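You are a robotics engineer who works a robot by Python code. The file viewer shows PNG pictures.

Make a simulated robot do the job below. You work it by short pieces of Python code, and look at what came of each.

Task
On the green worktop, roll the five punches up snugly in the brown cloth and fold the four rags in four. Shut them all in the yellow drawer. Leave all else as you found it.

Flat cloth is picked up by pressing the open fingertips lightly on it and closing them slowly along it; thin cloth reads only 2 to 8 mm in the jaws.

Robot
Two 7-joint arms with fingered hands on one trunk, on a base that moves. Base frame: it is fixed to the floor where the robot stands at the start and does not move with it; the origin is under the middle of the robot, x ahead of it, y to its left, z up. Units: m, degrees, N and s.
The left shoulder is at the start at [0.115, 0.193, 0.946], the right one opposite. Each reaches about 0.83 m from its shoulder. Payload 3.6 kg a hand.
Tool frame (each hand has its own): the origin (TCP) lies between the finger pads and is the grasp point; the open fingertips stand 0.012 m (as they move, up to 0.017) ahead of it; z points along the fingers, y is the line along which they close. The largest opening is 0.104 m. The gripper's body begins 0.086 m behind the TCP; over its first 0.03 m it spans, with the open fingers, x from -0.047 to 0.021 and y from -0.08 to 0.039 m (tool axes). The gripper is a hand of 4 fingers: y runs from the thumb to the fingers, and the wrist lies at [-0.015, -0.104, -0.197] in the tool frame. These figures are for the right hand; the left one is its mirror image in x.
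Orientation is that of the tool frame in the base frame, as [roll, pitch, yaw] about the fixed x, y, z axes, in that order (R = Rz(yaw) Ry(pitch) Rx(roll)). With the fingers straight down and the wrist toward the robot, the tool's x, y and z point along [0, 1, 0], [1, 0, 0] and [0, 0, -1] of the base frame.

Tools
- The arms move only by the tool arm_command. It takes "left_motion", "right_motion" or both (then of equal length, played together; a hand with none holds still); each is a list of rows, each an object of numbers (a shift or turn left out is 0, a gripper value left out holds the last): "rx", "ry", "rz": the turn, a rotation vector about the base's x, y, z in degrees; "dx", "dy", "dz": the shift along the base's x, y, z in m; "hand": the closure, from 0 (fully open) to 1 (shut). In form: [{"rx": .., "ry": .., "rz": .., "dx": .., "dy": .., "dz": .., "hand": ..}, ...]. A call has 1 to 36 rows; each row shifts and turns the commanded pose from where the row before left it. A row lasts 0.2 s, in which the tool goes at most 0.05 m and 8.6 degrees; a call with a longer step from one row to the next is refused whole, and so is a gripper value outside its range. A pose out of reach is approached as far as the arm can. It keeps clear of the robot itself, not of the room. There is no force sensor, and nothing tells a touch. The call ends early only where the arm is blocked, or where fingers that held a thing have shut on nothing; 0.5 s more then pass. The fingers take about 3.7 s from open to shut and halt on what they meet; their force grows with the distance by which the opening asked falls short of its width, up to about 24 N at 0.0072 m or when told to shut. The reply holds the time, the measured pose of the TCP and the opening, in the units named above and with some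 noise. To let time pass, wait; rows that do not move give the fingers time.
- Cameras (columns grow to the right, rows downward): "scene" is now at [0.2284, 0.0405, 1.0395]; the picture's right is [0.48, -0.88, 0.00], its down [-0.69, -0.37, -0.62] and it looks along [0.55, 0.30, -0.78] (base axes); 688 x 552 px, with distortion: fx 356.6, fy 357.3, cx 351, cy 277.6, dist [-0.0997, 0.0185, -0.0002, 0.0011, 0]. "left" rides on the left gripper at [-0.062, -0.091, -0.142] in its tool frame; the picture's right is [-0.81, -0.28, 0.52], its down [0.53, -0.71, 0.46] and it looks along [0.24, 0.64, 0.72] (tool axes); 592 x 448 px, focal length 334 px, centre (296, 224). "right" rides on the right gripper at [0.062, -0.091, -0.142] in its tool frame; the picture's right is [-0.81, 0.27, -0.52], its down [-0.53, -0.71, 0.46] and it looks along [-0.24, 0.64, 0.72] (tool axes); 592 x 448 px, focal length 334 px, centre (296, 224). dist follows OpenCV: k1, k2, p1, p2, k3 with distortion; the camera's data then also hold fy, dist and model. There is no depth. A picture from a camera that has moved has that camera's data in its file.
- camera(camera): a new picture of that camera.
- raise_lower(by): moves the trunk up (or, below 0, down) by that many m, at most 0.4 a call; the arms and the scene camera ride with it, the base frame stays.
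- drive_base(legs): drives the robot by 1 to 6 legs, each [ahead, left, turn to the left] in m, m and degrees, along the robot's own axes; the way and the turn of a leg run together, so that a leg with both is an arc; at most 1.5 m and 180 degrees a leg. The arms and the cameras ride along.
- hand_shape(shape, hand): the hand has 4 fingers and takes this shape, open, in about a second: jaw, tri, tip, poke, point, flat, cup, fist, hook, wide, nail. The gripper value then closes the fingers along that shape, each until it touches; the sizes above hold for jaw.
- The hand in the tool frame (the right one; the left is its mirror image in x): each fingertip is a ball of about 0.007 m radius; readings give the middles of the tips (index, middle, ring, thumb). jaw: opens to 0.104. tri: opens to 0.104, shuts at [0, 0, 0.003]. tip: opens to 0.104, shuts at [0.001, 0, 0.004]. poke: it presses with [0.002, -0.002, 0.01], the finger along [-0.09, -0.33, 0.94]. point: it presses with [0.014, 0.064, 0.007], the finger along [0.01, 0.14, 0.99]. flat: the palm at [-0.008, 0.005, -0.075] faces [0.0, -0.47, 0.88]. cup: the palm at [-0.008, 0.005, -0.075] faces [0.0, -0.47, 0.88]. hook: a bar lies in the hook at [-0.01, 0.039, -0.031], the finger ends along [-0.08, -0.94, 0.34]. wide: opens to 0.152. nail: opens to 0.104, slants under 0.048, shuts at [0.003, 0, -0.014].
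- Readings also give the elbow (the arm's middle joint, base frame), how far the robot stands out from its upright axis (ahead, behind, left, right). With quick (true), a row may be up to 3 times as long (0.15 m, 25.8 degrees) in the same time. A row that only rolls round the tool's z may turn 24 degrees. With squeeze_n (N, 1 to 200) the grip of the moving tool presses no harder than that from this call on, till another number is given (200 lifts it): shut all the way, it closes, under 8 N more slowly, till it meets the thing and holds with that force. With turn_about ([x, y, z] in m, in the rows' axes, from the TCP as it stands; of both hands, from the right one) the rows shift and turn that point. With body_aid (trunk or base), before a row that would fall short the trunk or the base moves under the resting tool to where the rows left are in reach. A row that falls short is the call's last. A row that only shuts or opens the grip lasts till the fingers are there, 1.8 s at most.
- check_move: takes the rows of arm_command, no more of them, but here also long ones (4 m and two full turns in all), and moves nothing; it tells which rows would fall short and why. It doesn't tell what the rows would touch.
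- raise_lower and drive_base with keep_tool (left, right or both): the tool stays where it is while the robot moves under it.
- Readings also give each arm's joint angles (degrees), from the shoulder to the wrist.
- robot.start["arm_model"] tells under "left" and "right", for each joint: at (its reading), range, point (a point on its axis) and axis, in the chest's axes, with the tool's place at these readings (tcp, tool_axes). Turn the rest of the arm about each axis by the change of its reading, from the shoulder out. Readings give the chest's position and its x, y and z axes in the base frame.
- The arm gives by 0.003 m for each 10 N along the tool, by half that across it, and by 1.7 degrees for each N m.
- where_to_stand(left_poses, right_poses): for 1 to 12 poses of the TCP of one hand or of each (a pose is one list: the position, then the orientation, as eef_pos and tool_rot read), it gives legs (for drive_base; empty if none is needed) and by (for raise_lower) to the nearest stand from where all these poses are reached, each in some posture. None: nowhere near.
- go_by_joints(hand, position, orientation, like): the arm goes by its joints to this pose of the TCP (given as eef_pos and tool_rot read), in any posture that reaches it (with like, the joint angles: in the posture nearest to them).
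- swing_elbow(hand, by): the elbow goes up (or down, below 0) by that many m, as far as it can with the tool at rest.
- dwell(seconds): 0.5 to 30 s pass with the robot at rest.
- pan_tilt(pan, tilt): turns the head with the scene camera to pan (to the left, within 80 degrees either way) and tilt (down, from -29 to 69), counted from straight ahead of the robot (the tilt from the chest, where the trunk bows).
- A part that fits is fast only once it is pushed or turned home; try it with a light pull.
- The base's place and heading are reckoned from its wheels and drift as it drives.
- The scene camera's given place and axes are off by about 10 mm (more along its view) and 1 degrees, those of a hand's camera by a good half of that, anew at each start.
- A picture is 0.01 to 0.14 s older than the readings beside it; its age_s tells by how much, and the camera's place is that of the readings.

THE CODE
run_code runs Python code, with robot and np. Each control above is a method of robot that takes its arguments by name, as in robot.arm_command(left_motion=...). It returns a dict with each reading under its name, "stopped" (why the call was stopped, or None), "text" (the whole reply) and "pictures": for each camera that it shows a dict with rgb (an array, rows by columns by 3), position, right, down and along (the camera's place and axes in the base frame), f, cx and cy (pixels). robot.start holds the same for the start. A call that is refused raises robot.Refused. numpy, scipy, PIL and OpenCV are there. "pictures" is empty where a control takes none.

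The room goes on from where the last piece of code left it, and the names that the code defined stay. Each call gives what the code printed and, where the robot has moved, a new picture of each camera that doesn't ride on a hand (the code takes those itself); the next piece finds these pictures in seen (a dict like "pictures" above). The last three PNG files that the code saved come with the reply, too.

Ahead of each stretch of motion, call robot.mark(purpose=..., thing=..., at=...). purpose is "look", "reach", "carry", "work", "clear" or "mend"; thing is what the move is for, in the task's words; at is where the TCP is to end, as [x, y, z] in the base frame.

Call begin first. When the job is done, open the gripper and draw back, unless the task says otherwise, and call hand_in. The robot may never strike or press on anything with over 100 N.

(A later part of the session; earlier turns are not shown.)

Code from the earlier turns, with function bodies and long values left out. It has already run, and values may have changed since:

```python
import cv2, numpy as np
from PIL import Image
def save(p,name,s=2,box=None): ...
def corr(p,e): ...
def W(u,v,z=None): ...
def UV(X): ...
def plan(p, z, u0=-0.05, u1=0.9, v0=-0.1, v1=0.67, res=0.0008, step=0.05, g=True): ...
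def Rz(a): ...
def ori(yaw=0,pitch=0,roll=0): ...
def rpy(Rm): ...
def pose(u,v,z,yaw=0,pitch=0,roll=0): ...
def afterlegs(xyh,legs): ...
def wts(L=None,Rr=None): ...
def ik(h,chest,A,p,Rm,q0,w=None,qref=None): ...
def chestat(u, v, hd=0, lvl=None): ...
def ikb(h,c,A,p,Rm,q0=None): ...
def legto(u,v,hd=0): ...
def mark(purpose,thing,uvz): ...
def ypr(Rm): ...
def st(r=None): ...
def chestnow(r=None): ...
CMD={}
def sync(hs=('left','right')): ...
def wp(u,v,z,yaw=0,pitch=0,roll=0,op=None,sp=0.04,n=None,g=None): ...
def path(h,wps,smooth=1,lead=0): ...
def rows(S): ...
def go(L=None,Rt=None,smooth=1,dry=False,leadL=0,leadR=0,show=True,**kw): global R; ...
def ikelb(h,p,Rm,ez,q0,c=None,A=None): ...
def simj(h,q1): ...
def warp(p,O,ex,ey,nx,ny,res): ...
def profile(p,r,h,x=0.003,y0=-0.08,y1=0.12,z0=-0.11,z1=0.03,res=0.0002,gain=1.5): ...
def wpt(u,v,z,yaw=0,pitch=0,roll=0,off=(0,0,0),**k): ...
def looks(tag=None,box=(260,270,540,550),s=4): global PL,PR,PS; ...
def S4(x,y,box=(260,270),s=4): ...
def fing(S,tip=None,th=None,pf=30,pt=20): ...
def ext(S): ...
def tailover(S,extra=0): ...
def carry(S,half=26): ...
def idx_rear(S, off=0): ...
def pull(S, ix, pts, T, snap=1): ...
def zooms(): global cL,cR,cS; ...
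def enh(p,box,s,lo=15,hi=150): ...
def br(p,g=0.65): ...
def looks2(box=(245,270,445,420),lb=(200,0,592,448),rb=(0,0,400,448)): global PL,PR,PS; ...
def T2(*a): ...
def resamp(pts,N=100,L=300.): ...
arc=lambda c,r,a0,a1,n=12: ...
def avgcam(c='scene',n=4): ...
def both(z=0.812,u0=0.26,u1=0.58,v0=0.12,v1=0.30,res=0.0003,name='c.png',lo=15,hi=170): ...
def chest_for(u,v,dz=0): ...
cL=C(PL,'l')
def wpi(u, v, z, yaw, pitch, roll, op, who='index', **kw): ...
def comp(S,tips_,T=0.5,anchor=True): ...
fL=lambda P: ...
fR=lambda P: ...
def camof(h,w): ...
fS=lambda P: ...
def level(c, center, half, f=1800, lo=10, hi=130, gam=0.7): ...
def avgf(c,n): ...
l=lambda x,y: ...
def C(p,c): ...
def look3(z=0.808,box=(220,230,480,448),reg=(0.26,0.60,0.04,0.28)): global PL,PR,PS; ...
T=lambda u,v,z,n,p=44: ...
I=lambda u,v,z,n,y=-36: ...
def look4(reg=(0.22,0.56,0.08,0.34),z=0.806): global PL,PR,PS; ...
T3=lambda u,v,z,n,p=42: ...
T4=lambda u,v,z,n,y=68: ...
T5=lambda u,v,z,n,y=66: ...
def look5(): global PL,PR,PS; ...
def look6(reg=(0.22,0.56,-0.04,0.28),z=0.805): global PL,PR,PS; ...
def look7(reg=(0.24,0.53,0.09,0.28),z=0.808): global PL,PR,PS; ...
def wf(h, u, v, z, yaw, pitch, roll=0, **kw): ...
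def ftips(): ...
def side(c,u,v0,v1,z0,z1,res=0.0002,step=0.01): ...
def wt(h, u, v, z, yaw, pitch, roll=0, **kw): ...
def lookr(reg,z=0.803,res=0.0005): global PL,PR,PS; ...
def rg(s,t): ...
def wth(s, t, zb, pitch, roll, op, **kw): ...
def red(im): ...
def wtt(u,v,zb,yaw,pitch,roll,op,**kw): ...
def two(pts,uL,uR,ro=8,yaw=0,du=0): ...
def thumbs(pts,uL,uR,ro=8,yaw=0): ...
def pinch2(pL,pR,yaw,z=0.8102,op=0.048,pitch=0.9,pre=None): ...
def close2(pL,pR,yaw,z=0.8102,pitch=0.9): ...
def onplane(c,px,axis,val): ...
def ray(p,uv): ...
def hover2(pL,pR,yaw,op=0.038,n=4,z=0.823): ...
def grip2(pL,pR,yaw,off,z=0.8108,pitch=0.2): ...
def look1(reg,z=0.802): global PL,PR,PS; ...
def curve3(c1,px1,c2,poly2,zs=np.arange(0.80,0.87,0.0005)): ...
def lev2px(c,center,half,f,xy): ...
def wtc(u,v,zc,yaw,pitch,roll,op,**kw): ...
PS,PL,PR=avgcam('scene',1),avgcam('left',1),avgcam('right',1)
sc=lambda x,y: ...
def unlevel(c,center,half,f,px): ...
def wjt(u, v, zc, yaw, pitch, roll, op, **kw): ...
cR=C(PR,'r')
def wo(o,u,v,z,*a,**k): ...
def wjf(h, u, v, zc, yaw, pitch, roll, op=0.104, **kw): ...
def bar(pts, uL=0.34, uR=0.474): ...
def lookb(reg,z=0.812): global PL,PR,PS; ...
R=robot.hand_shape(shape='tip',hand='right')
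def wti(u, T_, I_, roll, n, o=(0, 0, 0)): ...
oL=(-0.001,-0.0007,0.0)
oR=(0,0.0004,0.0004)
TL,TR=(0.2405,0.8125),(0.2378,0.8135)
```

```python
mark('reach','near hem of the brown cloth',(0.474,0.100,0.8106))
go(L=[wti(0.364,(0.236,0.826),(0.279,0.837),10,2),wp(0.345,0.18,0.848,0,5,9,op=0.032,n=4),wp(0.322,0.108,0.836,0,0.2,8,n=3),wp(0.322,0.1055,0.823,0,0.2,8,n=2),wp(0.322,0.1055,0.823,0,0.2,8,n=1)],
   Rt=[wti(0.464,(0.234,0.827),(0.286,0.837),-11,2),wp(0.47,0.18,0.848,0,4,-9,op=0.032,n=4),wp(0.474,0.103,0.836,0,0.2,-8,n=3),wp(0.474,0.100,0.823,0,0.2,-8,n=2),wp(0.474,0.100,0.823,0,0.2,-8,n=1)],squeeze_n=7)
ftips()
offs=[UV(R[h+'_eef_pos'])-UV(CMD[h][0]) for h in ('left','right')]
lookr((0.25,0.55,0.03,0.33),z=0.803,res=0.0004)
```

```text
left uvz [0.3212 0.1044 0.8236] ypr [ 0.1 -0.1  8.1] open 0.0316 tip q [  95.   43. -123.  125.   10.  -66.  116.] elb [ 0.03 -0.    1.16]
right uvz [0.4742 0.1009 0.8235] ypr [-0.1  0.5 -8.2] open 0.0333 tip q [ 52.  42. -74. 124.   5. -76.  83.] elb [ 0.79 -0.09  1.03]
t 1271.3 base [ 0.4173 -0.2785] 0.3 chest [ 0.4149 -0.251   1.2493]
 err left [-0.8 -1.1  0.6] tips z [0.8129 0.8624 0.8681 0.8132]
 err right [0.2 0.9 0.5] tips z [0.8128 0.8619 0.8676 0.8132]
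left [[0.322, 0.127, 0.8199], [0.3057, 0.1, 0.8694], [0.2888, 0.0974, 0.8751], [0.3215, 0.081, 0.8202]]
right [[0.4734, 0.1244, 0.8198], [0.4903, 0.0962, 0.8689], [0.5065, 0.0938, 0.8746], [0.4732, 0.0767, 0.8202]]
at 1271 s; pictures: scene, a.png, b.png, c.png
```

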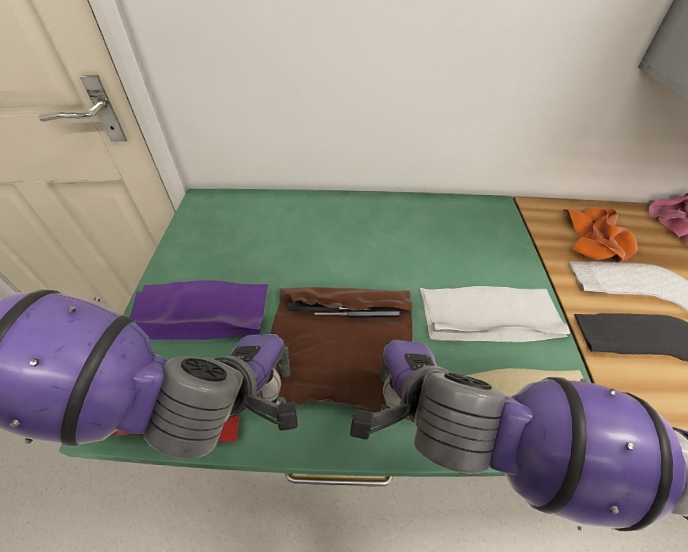

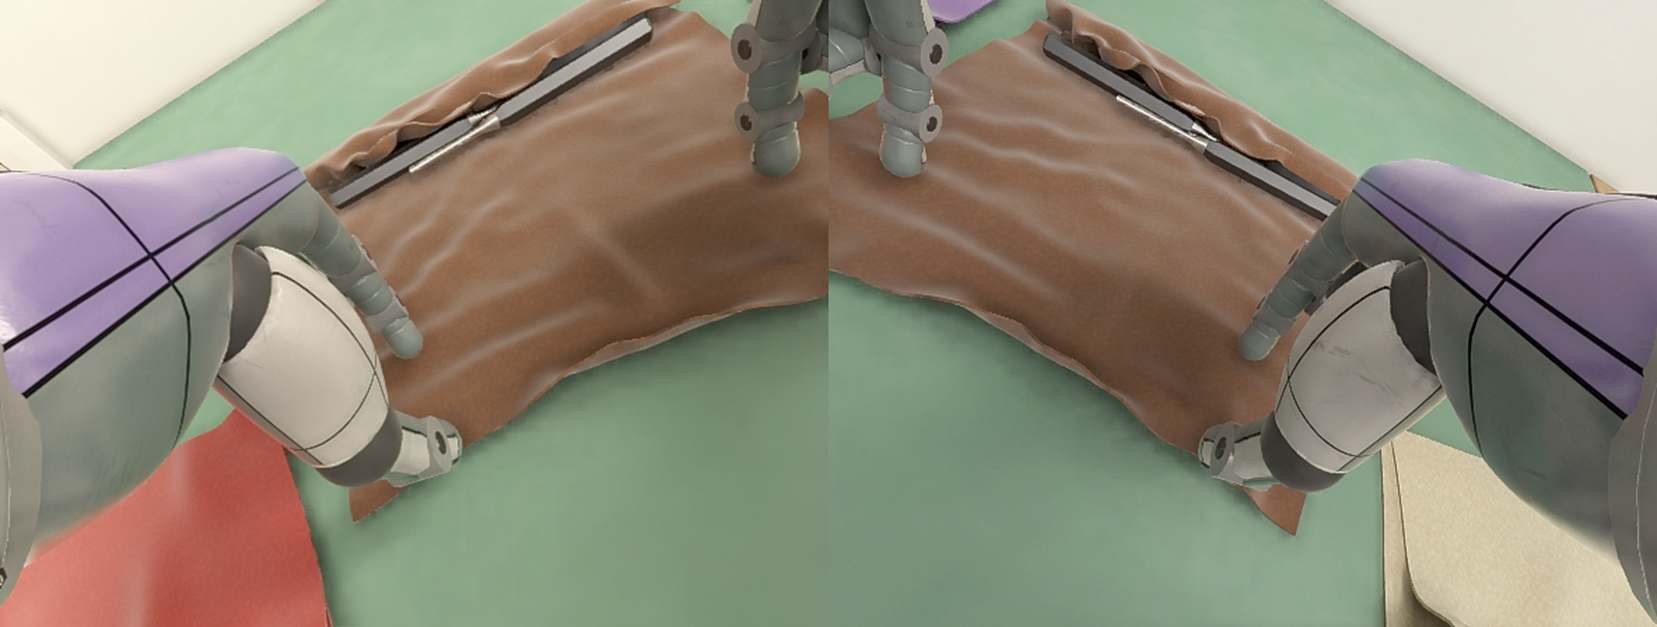

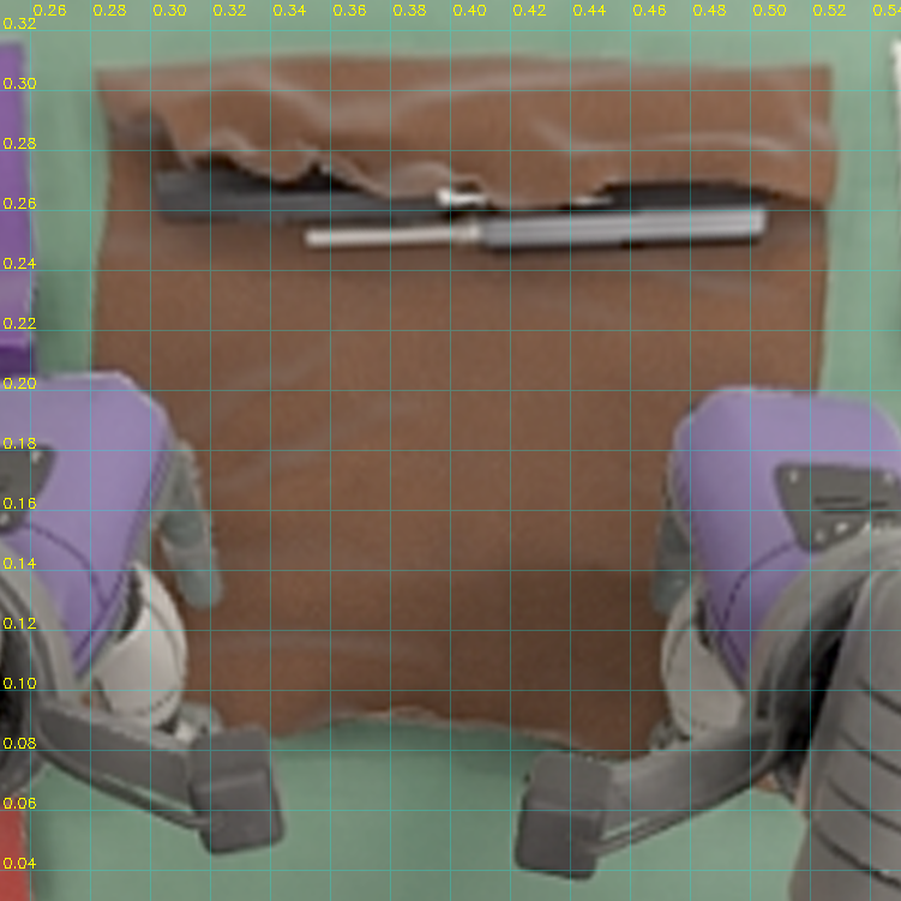

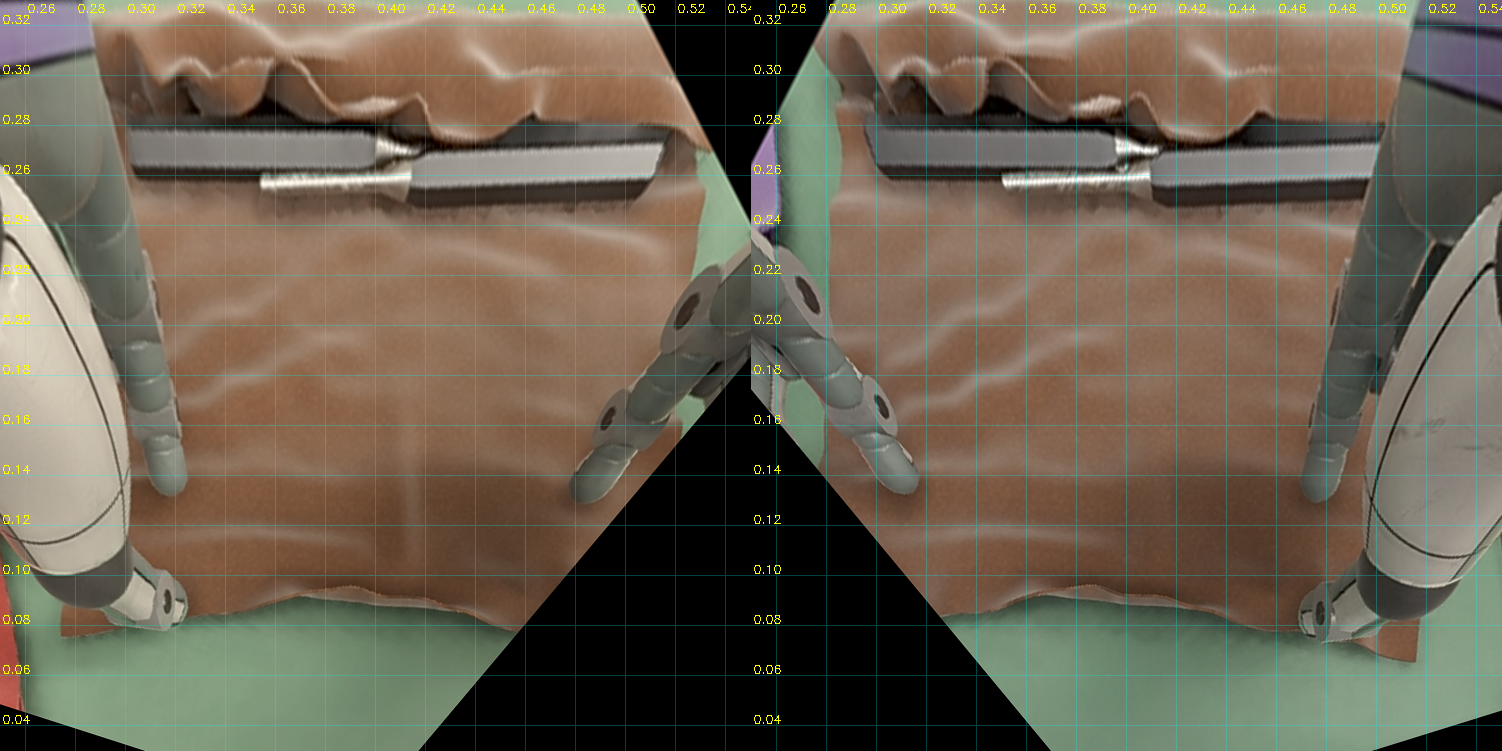

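```python
oL,oR=offs
go(L=[wo(oL,0.322,0.112,0.8106,0,-0.15,8,n=3),wo(oL,0.322,0.112,0.8106,0,-0.15,8,n=1)],Rt=[wo(oR,0.474,0.1065,0.8106,0,-0.3,-8,n=3),wo(oR,0.474,0.1065,0.8106,0,-0.3,-8,n=1)],smooth=0,squeeze_n=7);ftips()
try: go(L=[wo(oL,0.322,0.126,0.8096,0,-0.15,8,g=1,n=8),wo(oL,0.322,0.126,0.8111,0,-0.15,8,g=1,n=2)],Rt=[wo(oR,0.474,0.1205,0.8096,0,-0.3,-8,g=1,n=8),wo(oR,0.474,0.1205,0.8111,0,-0.3,-8,g=1,n=2)],smooth=0,squeeze_n=7)
except RuntimeError as e: print(e)
ftips()
lookr((0.25,0.55,0.03,0.33),z=0.803,res=0.0004)
a=level(cL,W(0.474,0.12,0.812),(400,300),f=2000,lo=5,hi=160)
b=level(cR,W(0.322,0.125,0.812),(400,300),f=2000,lo=5,hi=160)
Image.fromarray(np.hstack([a,b])).save('c.png')
```

```text
left uvz [0.3219 0.1119 0.8124] ypr [-0.  -0.1  8.2] open 0.0325 tip q [  94.   42. -122.  122.   10.  -64.  116.] elb [ 0.03 -0.    1.15]
right uvz [0.4733 0.1065 0.8121] ypr [-0.   0.  -8.3] open 0.0333 tip q [ 51.  41. -74. 122.   6. -74.  82.] elb [ 0.79 -0.09  1.03]
t 1272.5 base [ 0.4173 -0.2785] 0.3 chest [ 0.4148 -0.2517  1.2494]
 err left [-0.8 -1.2  2.4] tips z [0.8017 0.8511 0.8569 0.8028]
 err right [-0.5  0.9  2. ] tips z [0.8011 0.8505 0.8562 0.8027]
left [[0.3228, 0.1345, 0.8087], [0.3063, 0.1076, 0.8581], [0.2894, 0.105, 0.8639], [0.3218, 0.0878, 0.8098]]
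right [[0.4732, 0.1294, 0.8081], [0.4895, 0.1022, 0.8575], [0.5057, 0.0999, 0.8632], [0.4735, 0.0814, 0.8097]]
left uvz [0.3213 0.1263 0.8116] ypr [ 0.1 -0.1  8.1] open 0.0087 tip q [  94.   41. -122.  119.   12.  -62.  114.] elb [0.03 0.   1.16]
right uvz [0.4744 0.121  0.8112] ypr [-0.1 -0.  -8.2] open 0.011 tip q [ 52.  40. -73. 119.   7. -73.  81.] elb [ 0.79 -0.09  1.03]
t 1275.0 base [ 0.4173 -0.2784] 0.3 chest [ 0.4148 -0.2511  1.2493]
 err left [-1.4 -0.8  1.1] tips z [0.8011 0.8619 0.8664 0.8021]
 err right [0.6 1.4 0.6] tips z [0.8024 0.861  0.8659 0.8029]
left [[0.324, 0.1325, 0.8081], [0.3063, 0.1231, 0.8689], [0.2869, 0.1211, 0.8734], [0.3231, 0.1187, 0.8091]]
right [[0.4725, 0.1302, 0.8094], [0.4907, 0.1176, 0.868], [0.5087, 0.1174, 0.8729], [0.4752, 0.113, 0.8099]]
at 1275 s; pictures: scene, a.png, b.png, c.png
```

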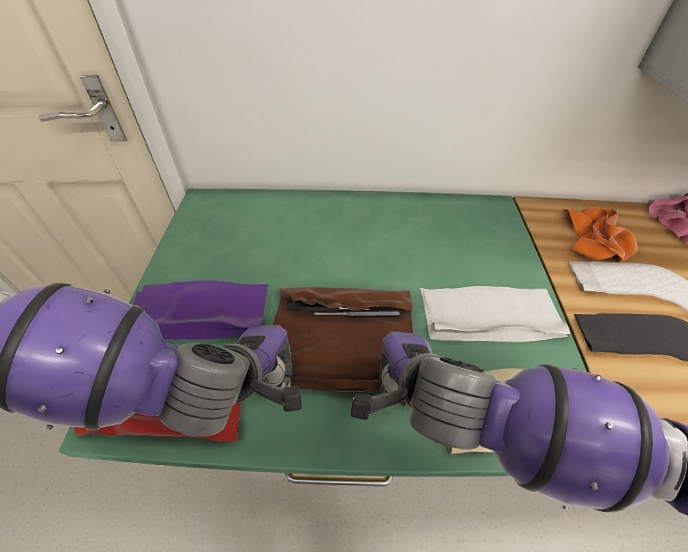

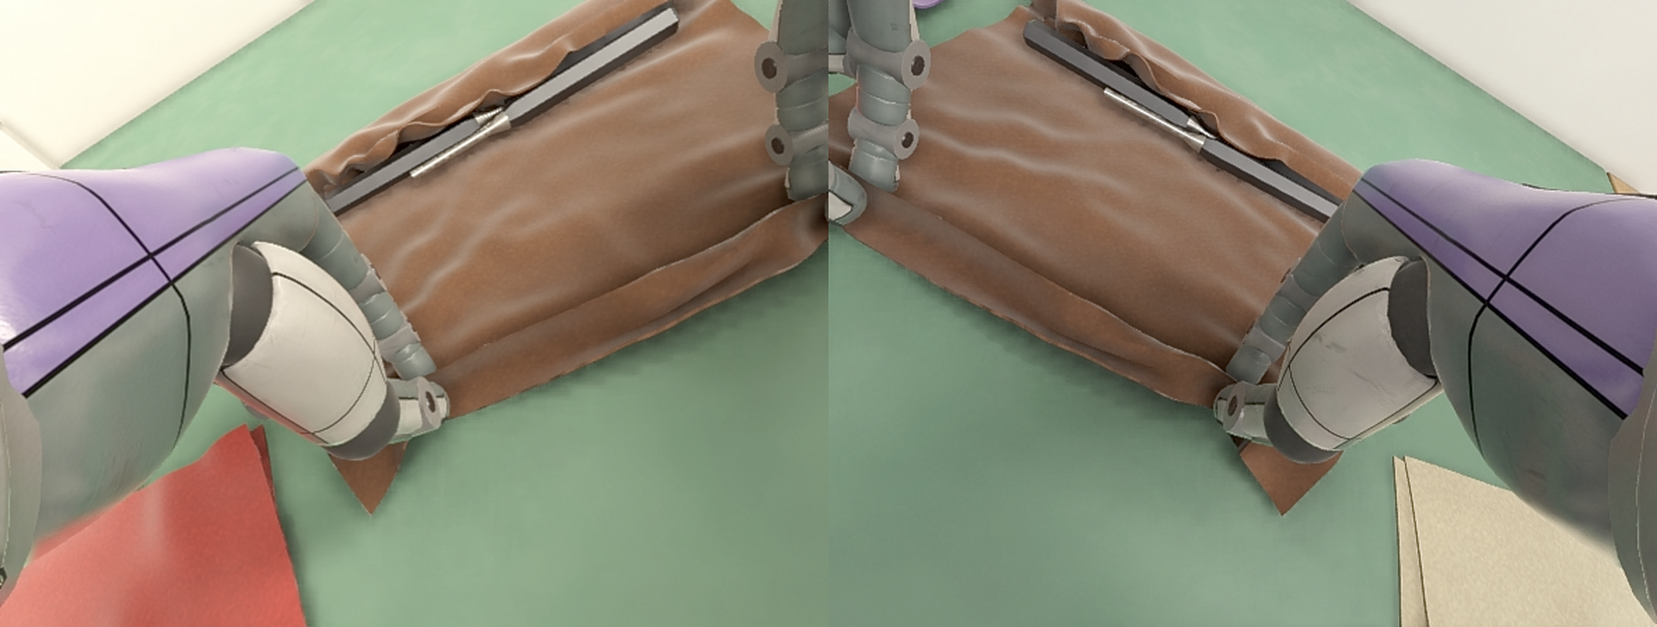

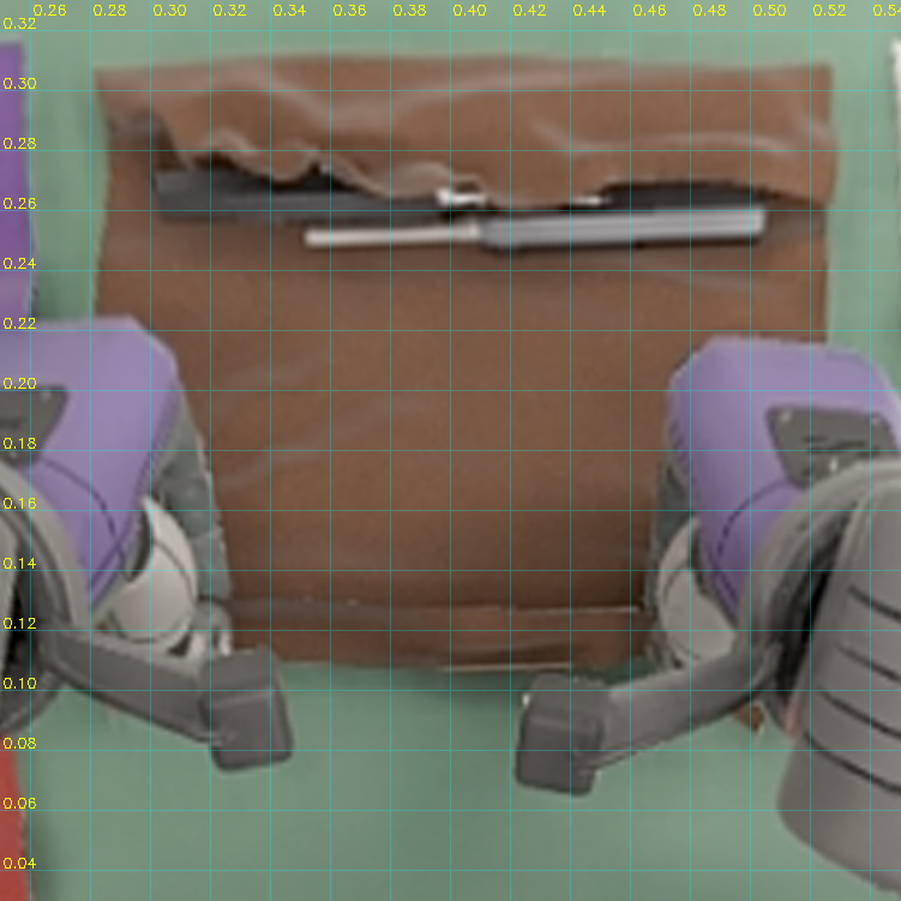

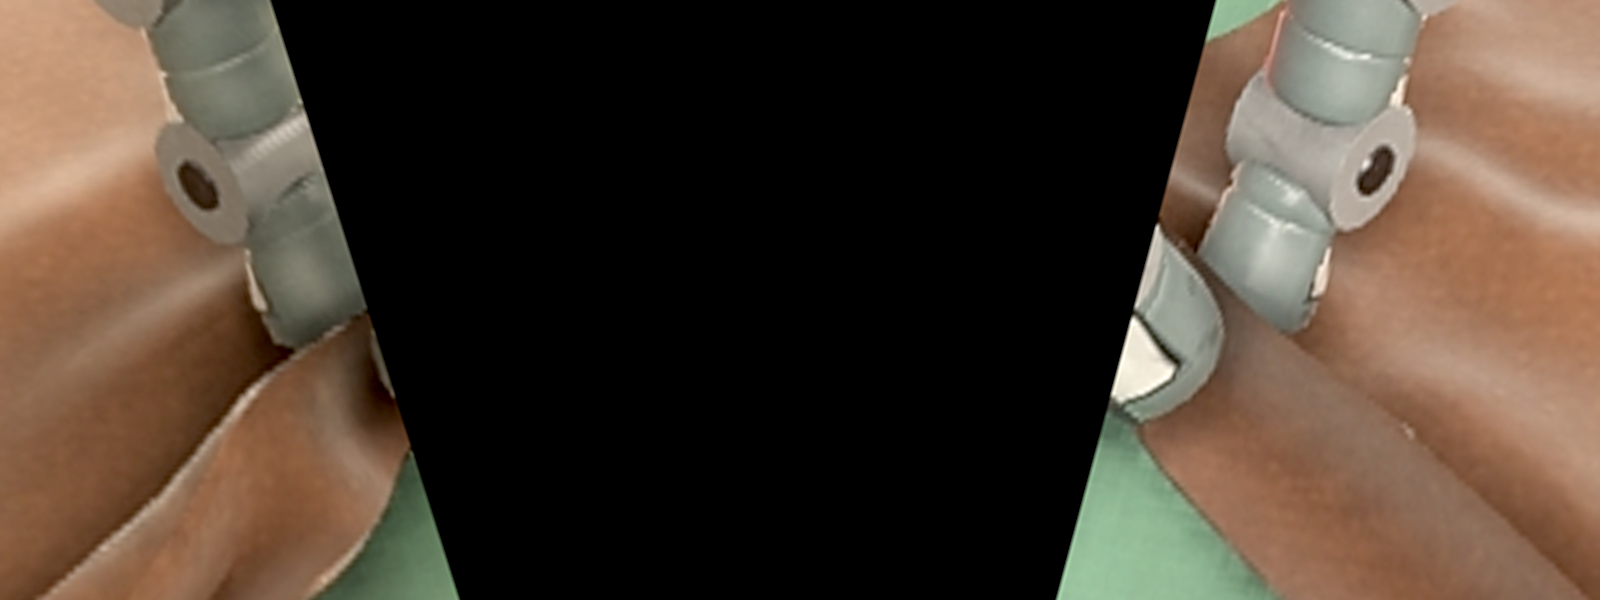

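```python
mark('work','brown cloth: wrap the near side over the punches',(0.478,0.35,0.826))
pts=[(0.132,0.835,2,3),(0.150,0.868,3,2),(0.175,0.897,2,2),(0.207,0.917,0,2),(0.2425,0.924,-2,2),(0.280,0.917,-5,3)]
go(L=[wp(0.322+0.0006*i,p[0]+(0.003 if i==0 else 0),p[1],0,p[2],8,n=p[3]) for i,p in enumerate(pts)],Rt=[wp(0.474+0.0006*i,p[0]-(0.003 if i==0 else 0),p[1],0,p[2],-8,n=p[3]) for i,p in enumerate(pts)],squeeze_n=9)
ftips()
lookb((0.25,0.55,0.16,0.40))
save(br(PS),'c.png',4,(240,180,450,360))
```

```text
left uvz [0.3238 0.2792 0.918 ] ypr [-0.  -4.8  8.2] open 0.0078 tip q [ 113.   34. -117.   96.   56.  -47.   84.] elb [0.07 0.04 1.24]
right uvz [0.4766 0.2812 0.9177] ypr [ 0.1 -5.  -8.3] open 0.0049 tip q [ 75.  30. -63.  94.  38. -74.  59.] elb [0.74 0.01 1.09]
t 1278.4 base [ 0.4173 -0.2784] 0.3 chest [ 0.4148 -0.2509  1.249 ]
 err left [-1.2 -0.8  1. ] tips z [0.907  0.9683 0.9729 0.9099]
 err right [-0.4  1.2  0.7] tips z [0.9073 0.9676 0.9724 0.9091]
left [[0.3265, 0.2851, 0.914], [0.3087, 0.2808, 0.9753], [0.2892, 0.2793, 0.9799], [0.3247, 0.2706, 0.9169]]
right [[0.4748, 0.2877, 0.9143], [0.4931, 0.2829, 0.9746], [0.5111, 0.2832, 0.9794], [0.4764, 0.2727, 0.9161]]
at 1283 s; pictures: scene, a.png, b.png, c.png
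```

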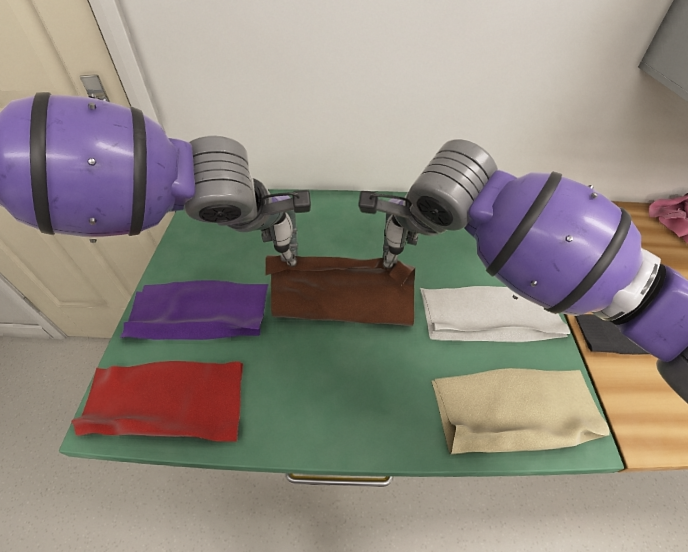

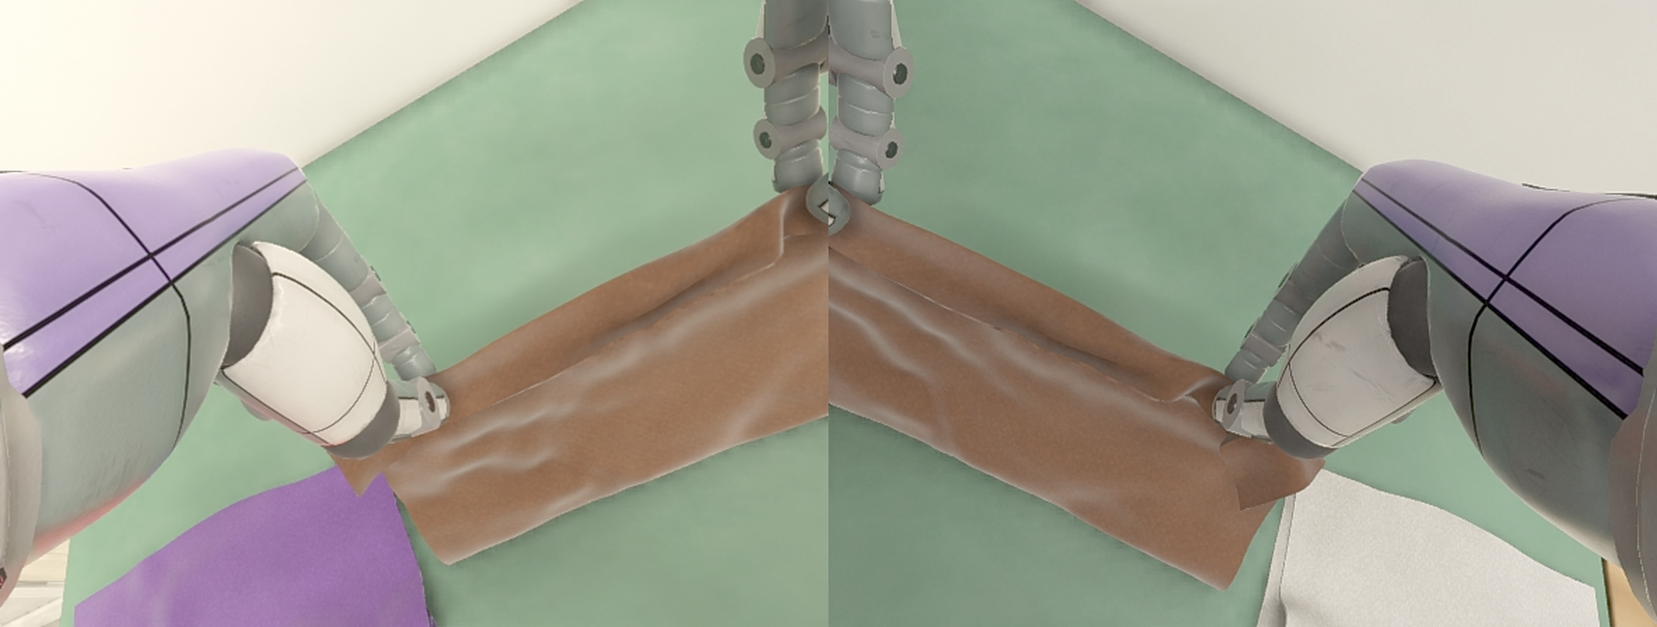

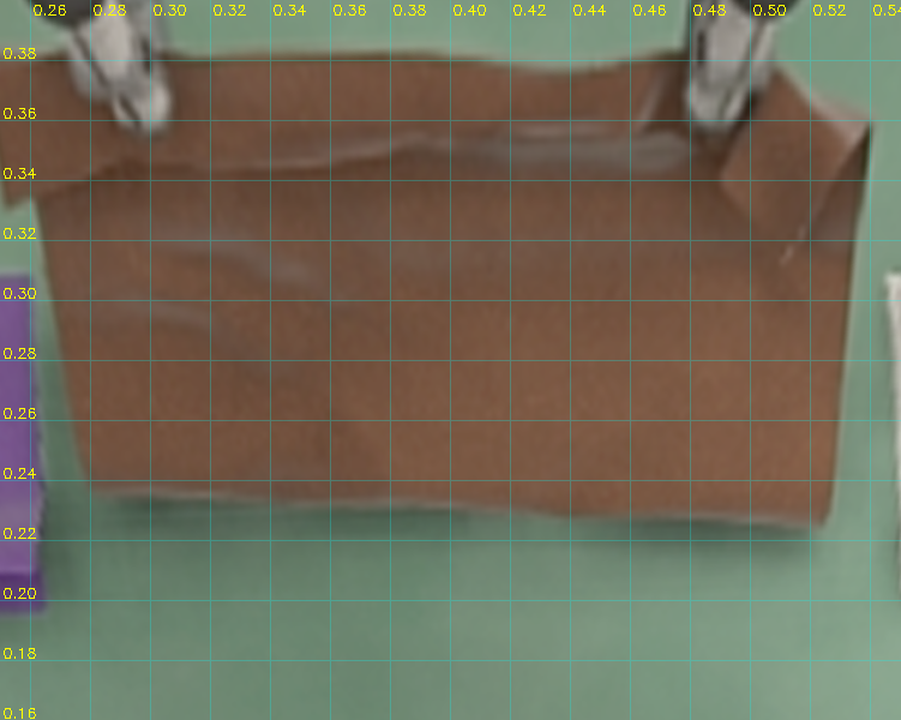

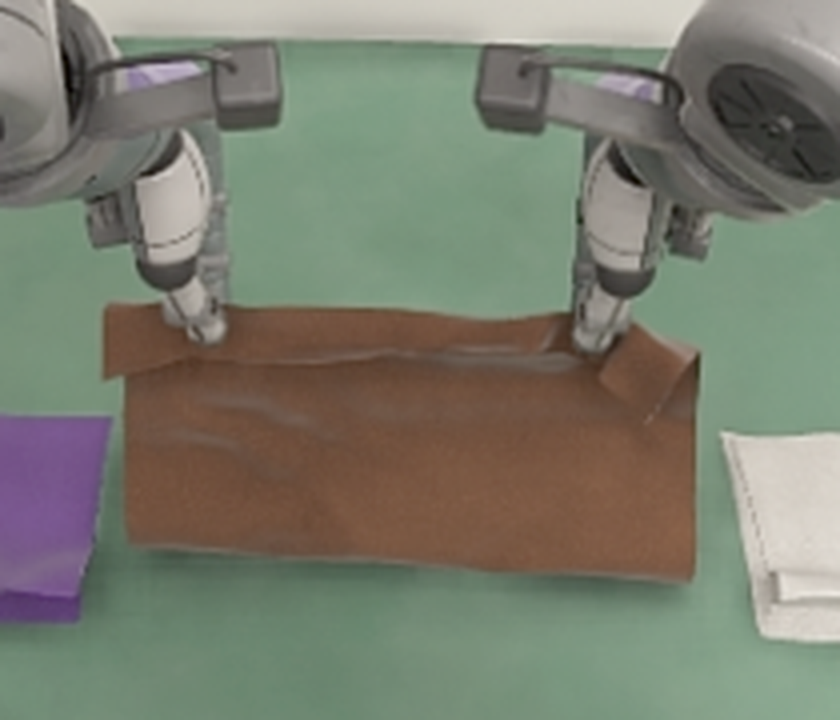

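```python
go(L=[wp(0.326,0.305,0.909,0,-6,8,n=2),wp(0.327,0.3255,0.894,0,-8,8,n=2),wp(0.328,0.346,0.865,0,-10,8,n=3)],
   Rt=[wp(0.478,0.310,0.913,0,-6,-8,n=2),wp(0.479,0.333,0.901,0,-8,-8,n=2),wp(0.480,0.3565,0.869,0,-10,-8,n=3)],squeeze_n=9)
ftips()
lookb((0.25,0.55,0.18,0.42))
save(br(PS),'c.png',4,(240,180,450,360))
```

```text
left uvz [0.3274 0.3444 0.8666] ypr [ -0.3 -10.    8.3] open 0.0078 tip q [ 105.   21. -114.   64.   77.  -40.   58.] elb [0.13 0.06 1.2 ]
right uvz [0.4799 0.3577 0.8696] ypr [  0.1 -10.   -8. ] open 0.0049 tip q [ 80.  17. -62.  59.  45. -63.  42.] elb [0.67 0.04 1.1 ]
t 1290.0 base [ 0.4173 -0.2784] 0.3 chest [ 0.4149 -0.251   1.2492]
 err left [-0.6 -1.6  1.6] tips z [0.8551 0.9165 0.9212 0.8593]
 err right [-0.1  1.2  0.6] tips z [0.8587 0.9192 0.9241 0.8625]
left [[0.3301, 0.3499, 0.8621], [0.3122, 0.3512, 0.9235], [0.2927, 0.3502, 0.9282], [0.3282, 0.3358, 0.8663]]
right [[0.4781, 0.3639, 0.8657], [0.4961, 0.3643, 0.9262], [0.5141, 0.365, 0.9311], [0.4791, 0.35, 0.8695]]
at 1293 s; pictures: scene, a.png, b.png, c.png
```

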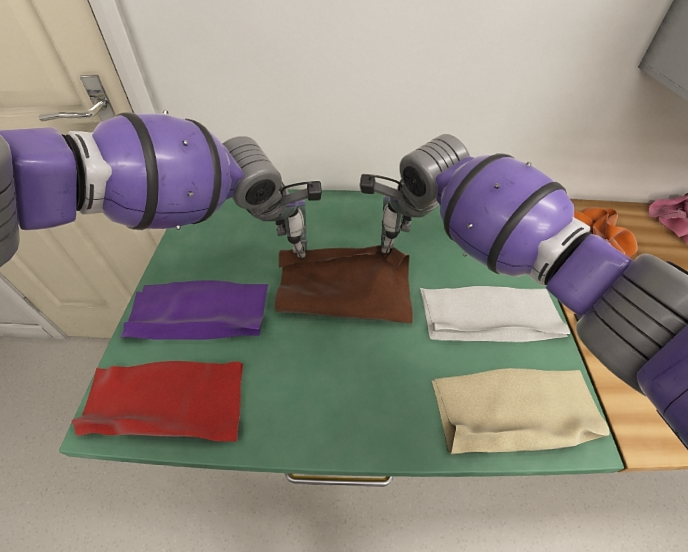

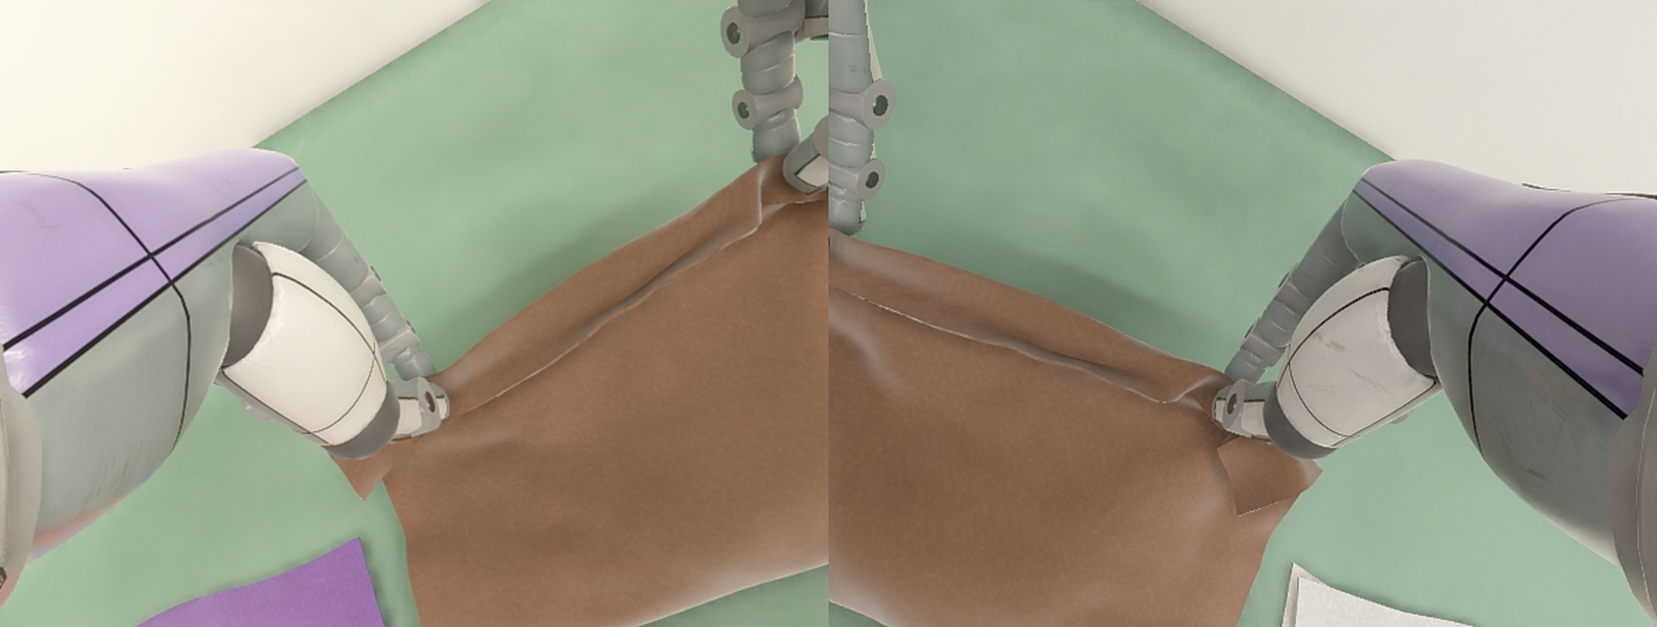

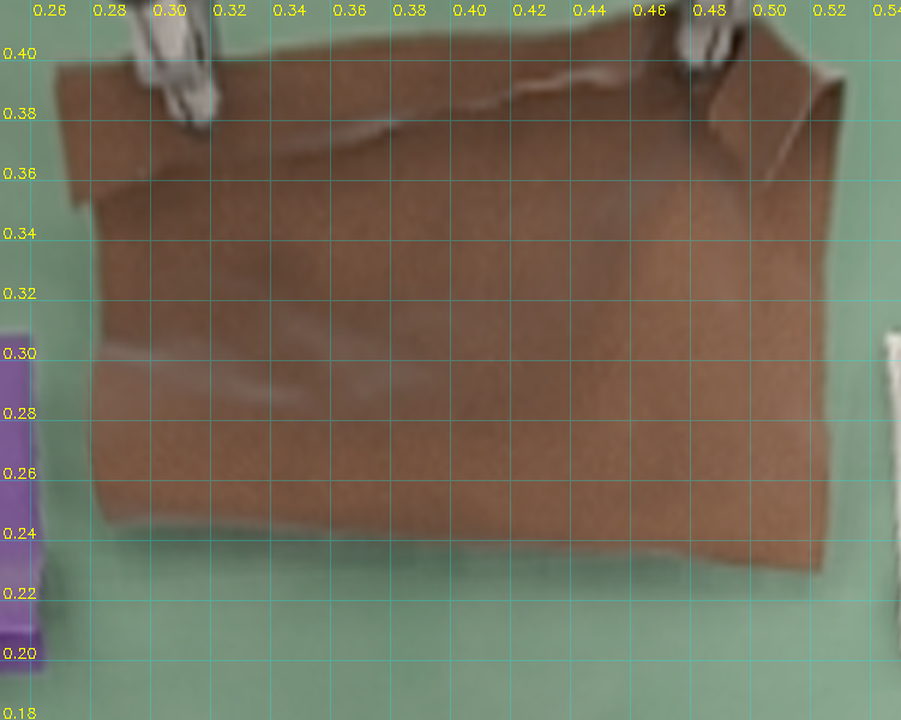

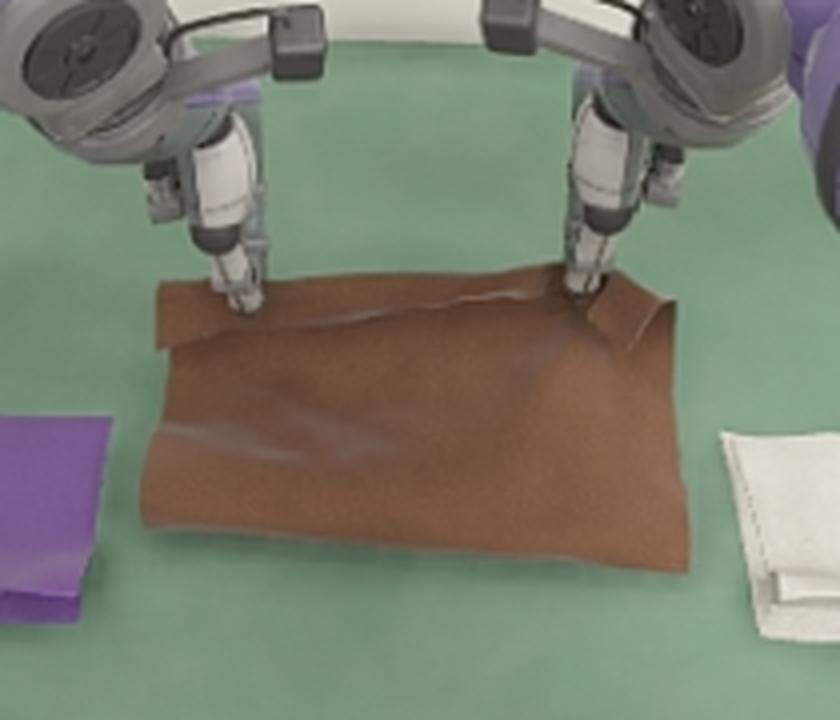

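```python
go(L=[wp(0.328,0.3645,0.8445,0,-11,8,n=4)],Rt=[wp(0.480,0.3685,0.846,0,-11,-8,n=4)],squeeze_n=9)
ftips()
lookb((0.25,0.55,0.18,0.42))
save(br(PS),'c.png',4,(240,180,450,360))
```

```text
left uvz [0.3268 0.3641 0.8464] ypr [  0.1 -10.9   7.9] open 0.0078 tip q [ 100.   16. -112.   51.   83.  -40.   47.] elb [0.16 0.07 1.18]
right uvz [0.4798 0.3692 0.8465] ypr [  0.1 -11.   -7.9] open 0.0049 tip q [ 81.  12. -62.  48.  46. -59.  36.] elb [0.65 0.05 1.1 ]
t 1294.4 base [ 0.4173 -0.2785] 0.3 chest [ 0.4149 -0.251   1.2491]
 err left [-1.2 -0.4  1.9] tips z [0.8348 0.8963 0.9011 0.8392]
 err right [-0.2  0.7  0.5] tips z [0.8355 0.896  0.9009 0.8396]
left [[0.3295, 0.3696, 0.8418], [0.312, 0.3717, 0.9033], [0.2925, 0.3707, 0.9081], [0.3277, 0.3554, 0.8462]]
right [[0.478, 0.3753, 0.8425], [0.4959, 0.3768, 0.903], [0.5139, 0.3776, 0.9079], [0.4791, 0.3615, 0.8466]]
at 1295 s; pictures: scene, a.png, b.png, c.png
```

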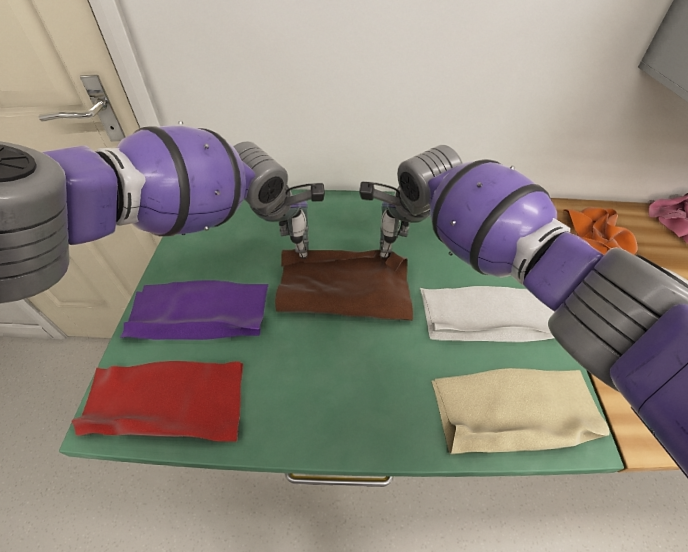

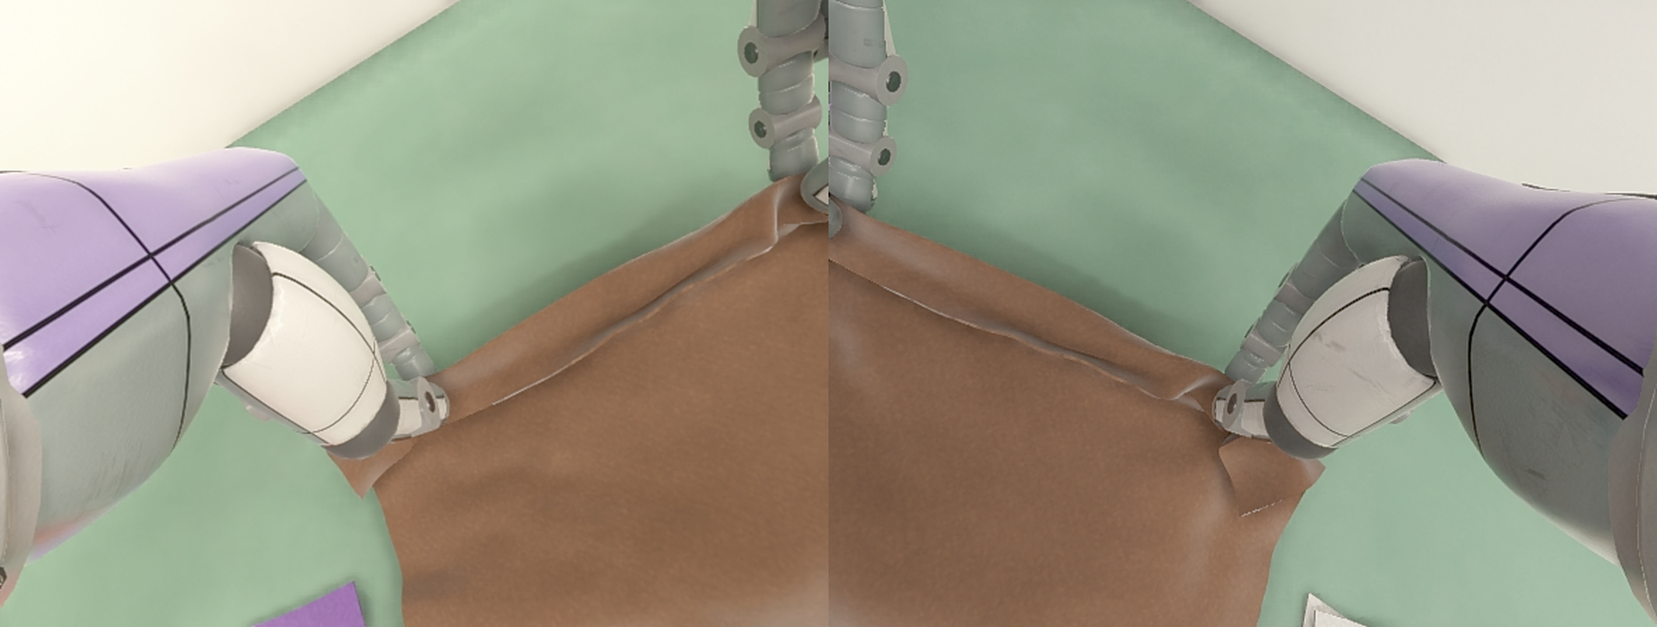

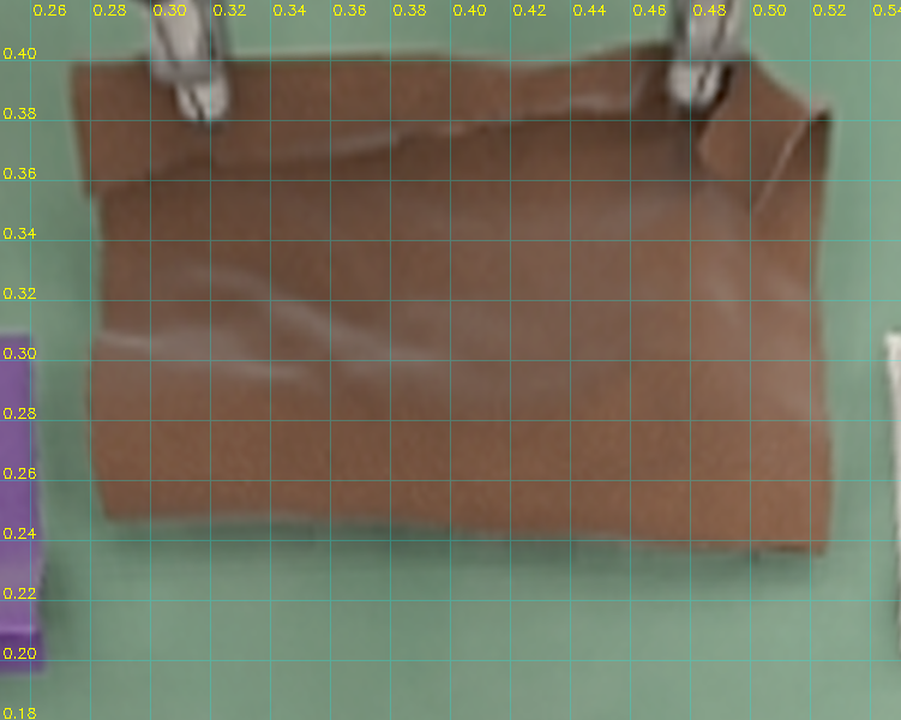

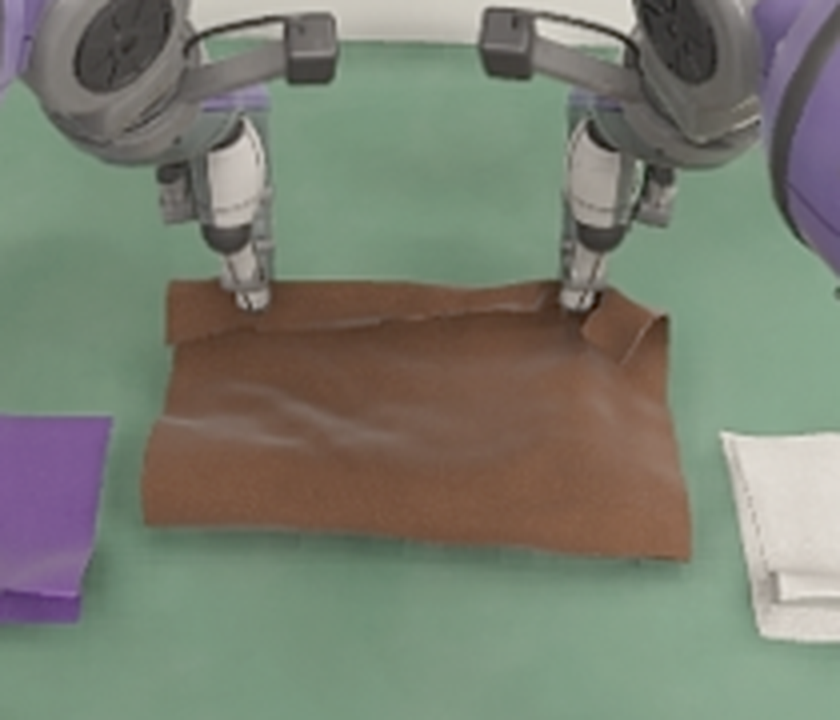

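```python
go(L=[wp(0.328,0.370,0.831,0,-7,8,n=2),wp(0.328,0.370,0.8185,0,-3,8,n=2)],Rt=[wp(0.480,0.378,0.832,0,-7,-8,n=2),wp(0.480,0.3795,0.819,0,-3,-8,n=2)],squeeze_n=9,show=False)
ftips()
Ls=[wtc(0.328,0.364,0.8145,0,3,8,0.016,n=4),wtc(0.328,0.380,0.8135,0,14,8,0.016,n=3),wtc(0.328,0.402,0.8125,0,24,8,0.016,n=4)]
Rs=[wtc(0.480,0.373,0.8150,0,3,-8,0.016,n=4),wtc(0.480,0.387,0.8135,0,14,-8,0.016,n=3),wtc(0.480,0.406,0.8125,0,24,-8,0.016,n=4)]
if go(L=Ls,Rt=Rs,dry=True): go(L=Ls,Rt=Rs)
ftips()
lookb((0.25,0.55,0.20,0.44))
save(br(PS),'c.png',4,(240,180,450,360))
```

```text
left [[0.3296, 0.3758, 0.8156], [0.3116, 0.3694, 0.8767], [0.2922, 0.3678, 0.8812], [0.3277, 0.3612, 0.818]]
right [[0.4777, 0.3875, 0.8166], [0.4956, 0.3804, 0.8767], [0.5135, 0.3804, 0.8817], [0.4787, 0.3733, 0.8187]]
rows 11 in reach
left uvz [0.3261 0.414  0.8235] ypr [ 0.3 23.8  8. ] open 0.0151 tip q [  85.   20. -102.   56.   -4.  -30.  110.] elb [0.14 0.04 1.11]
right uvz [0.4798 0.4191 0.8224] ypr [-0.1 23.8 -8.2] open 0.0151 tip q [ 67.  14. -60.  54.  -6. -29.  70.] elb [0.66 0.   1.04]
t 1300.1 base [ 0.4173 -0.2785] 0.3 chest [ 0.4149 -0.2513  1.2497]
 err left [-1.4 -0.3  1.7] tips z [0.8186 0.8559 0.8607 0.8075]
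 err right [-0.7  0.8  0.6] tips z [0.818  0.8553 0.8596 0.8064]
left [[0.3262, 0.4292, 0.8256], [0.3112, 0.3923, 0.8629], [0.2934, 0.3861, 0.8677], [0.3267, 0.4011, 0.8145]]
right [[0.4781, 0.4347, 0.825], [0.4961, 0.3965, 0.8623], [0.512, 0.3918, 0.8666], [0.4789, 0.4058, 0.8134]]
at 1300 s; pictures: scene, a.png, b.png, c.png
```

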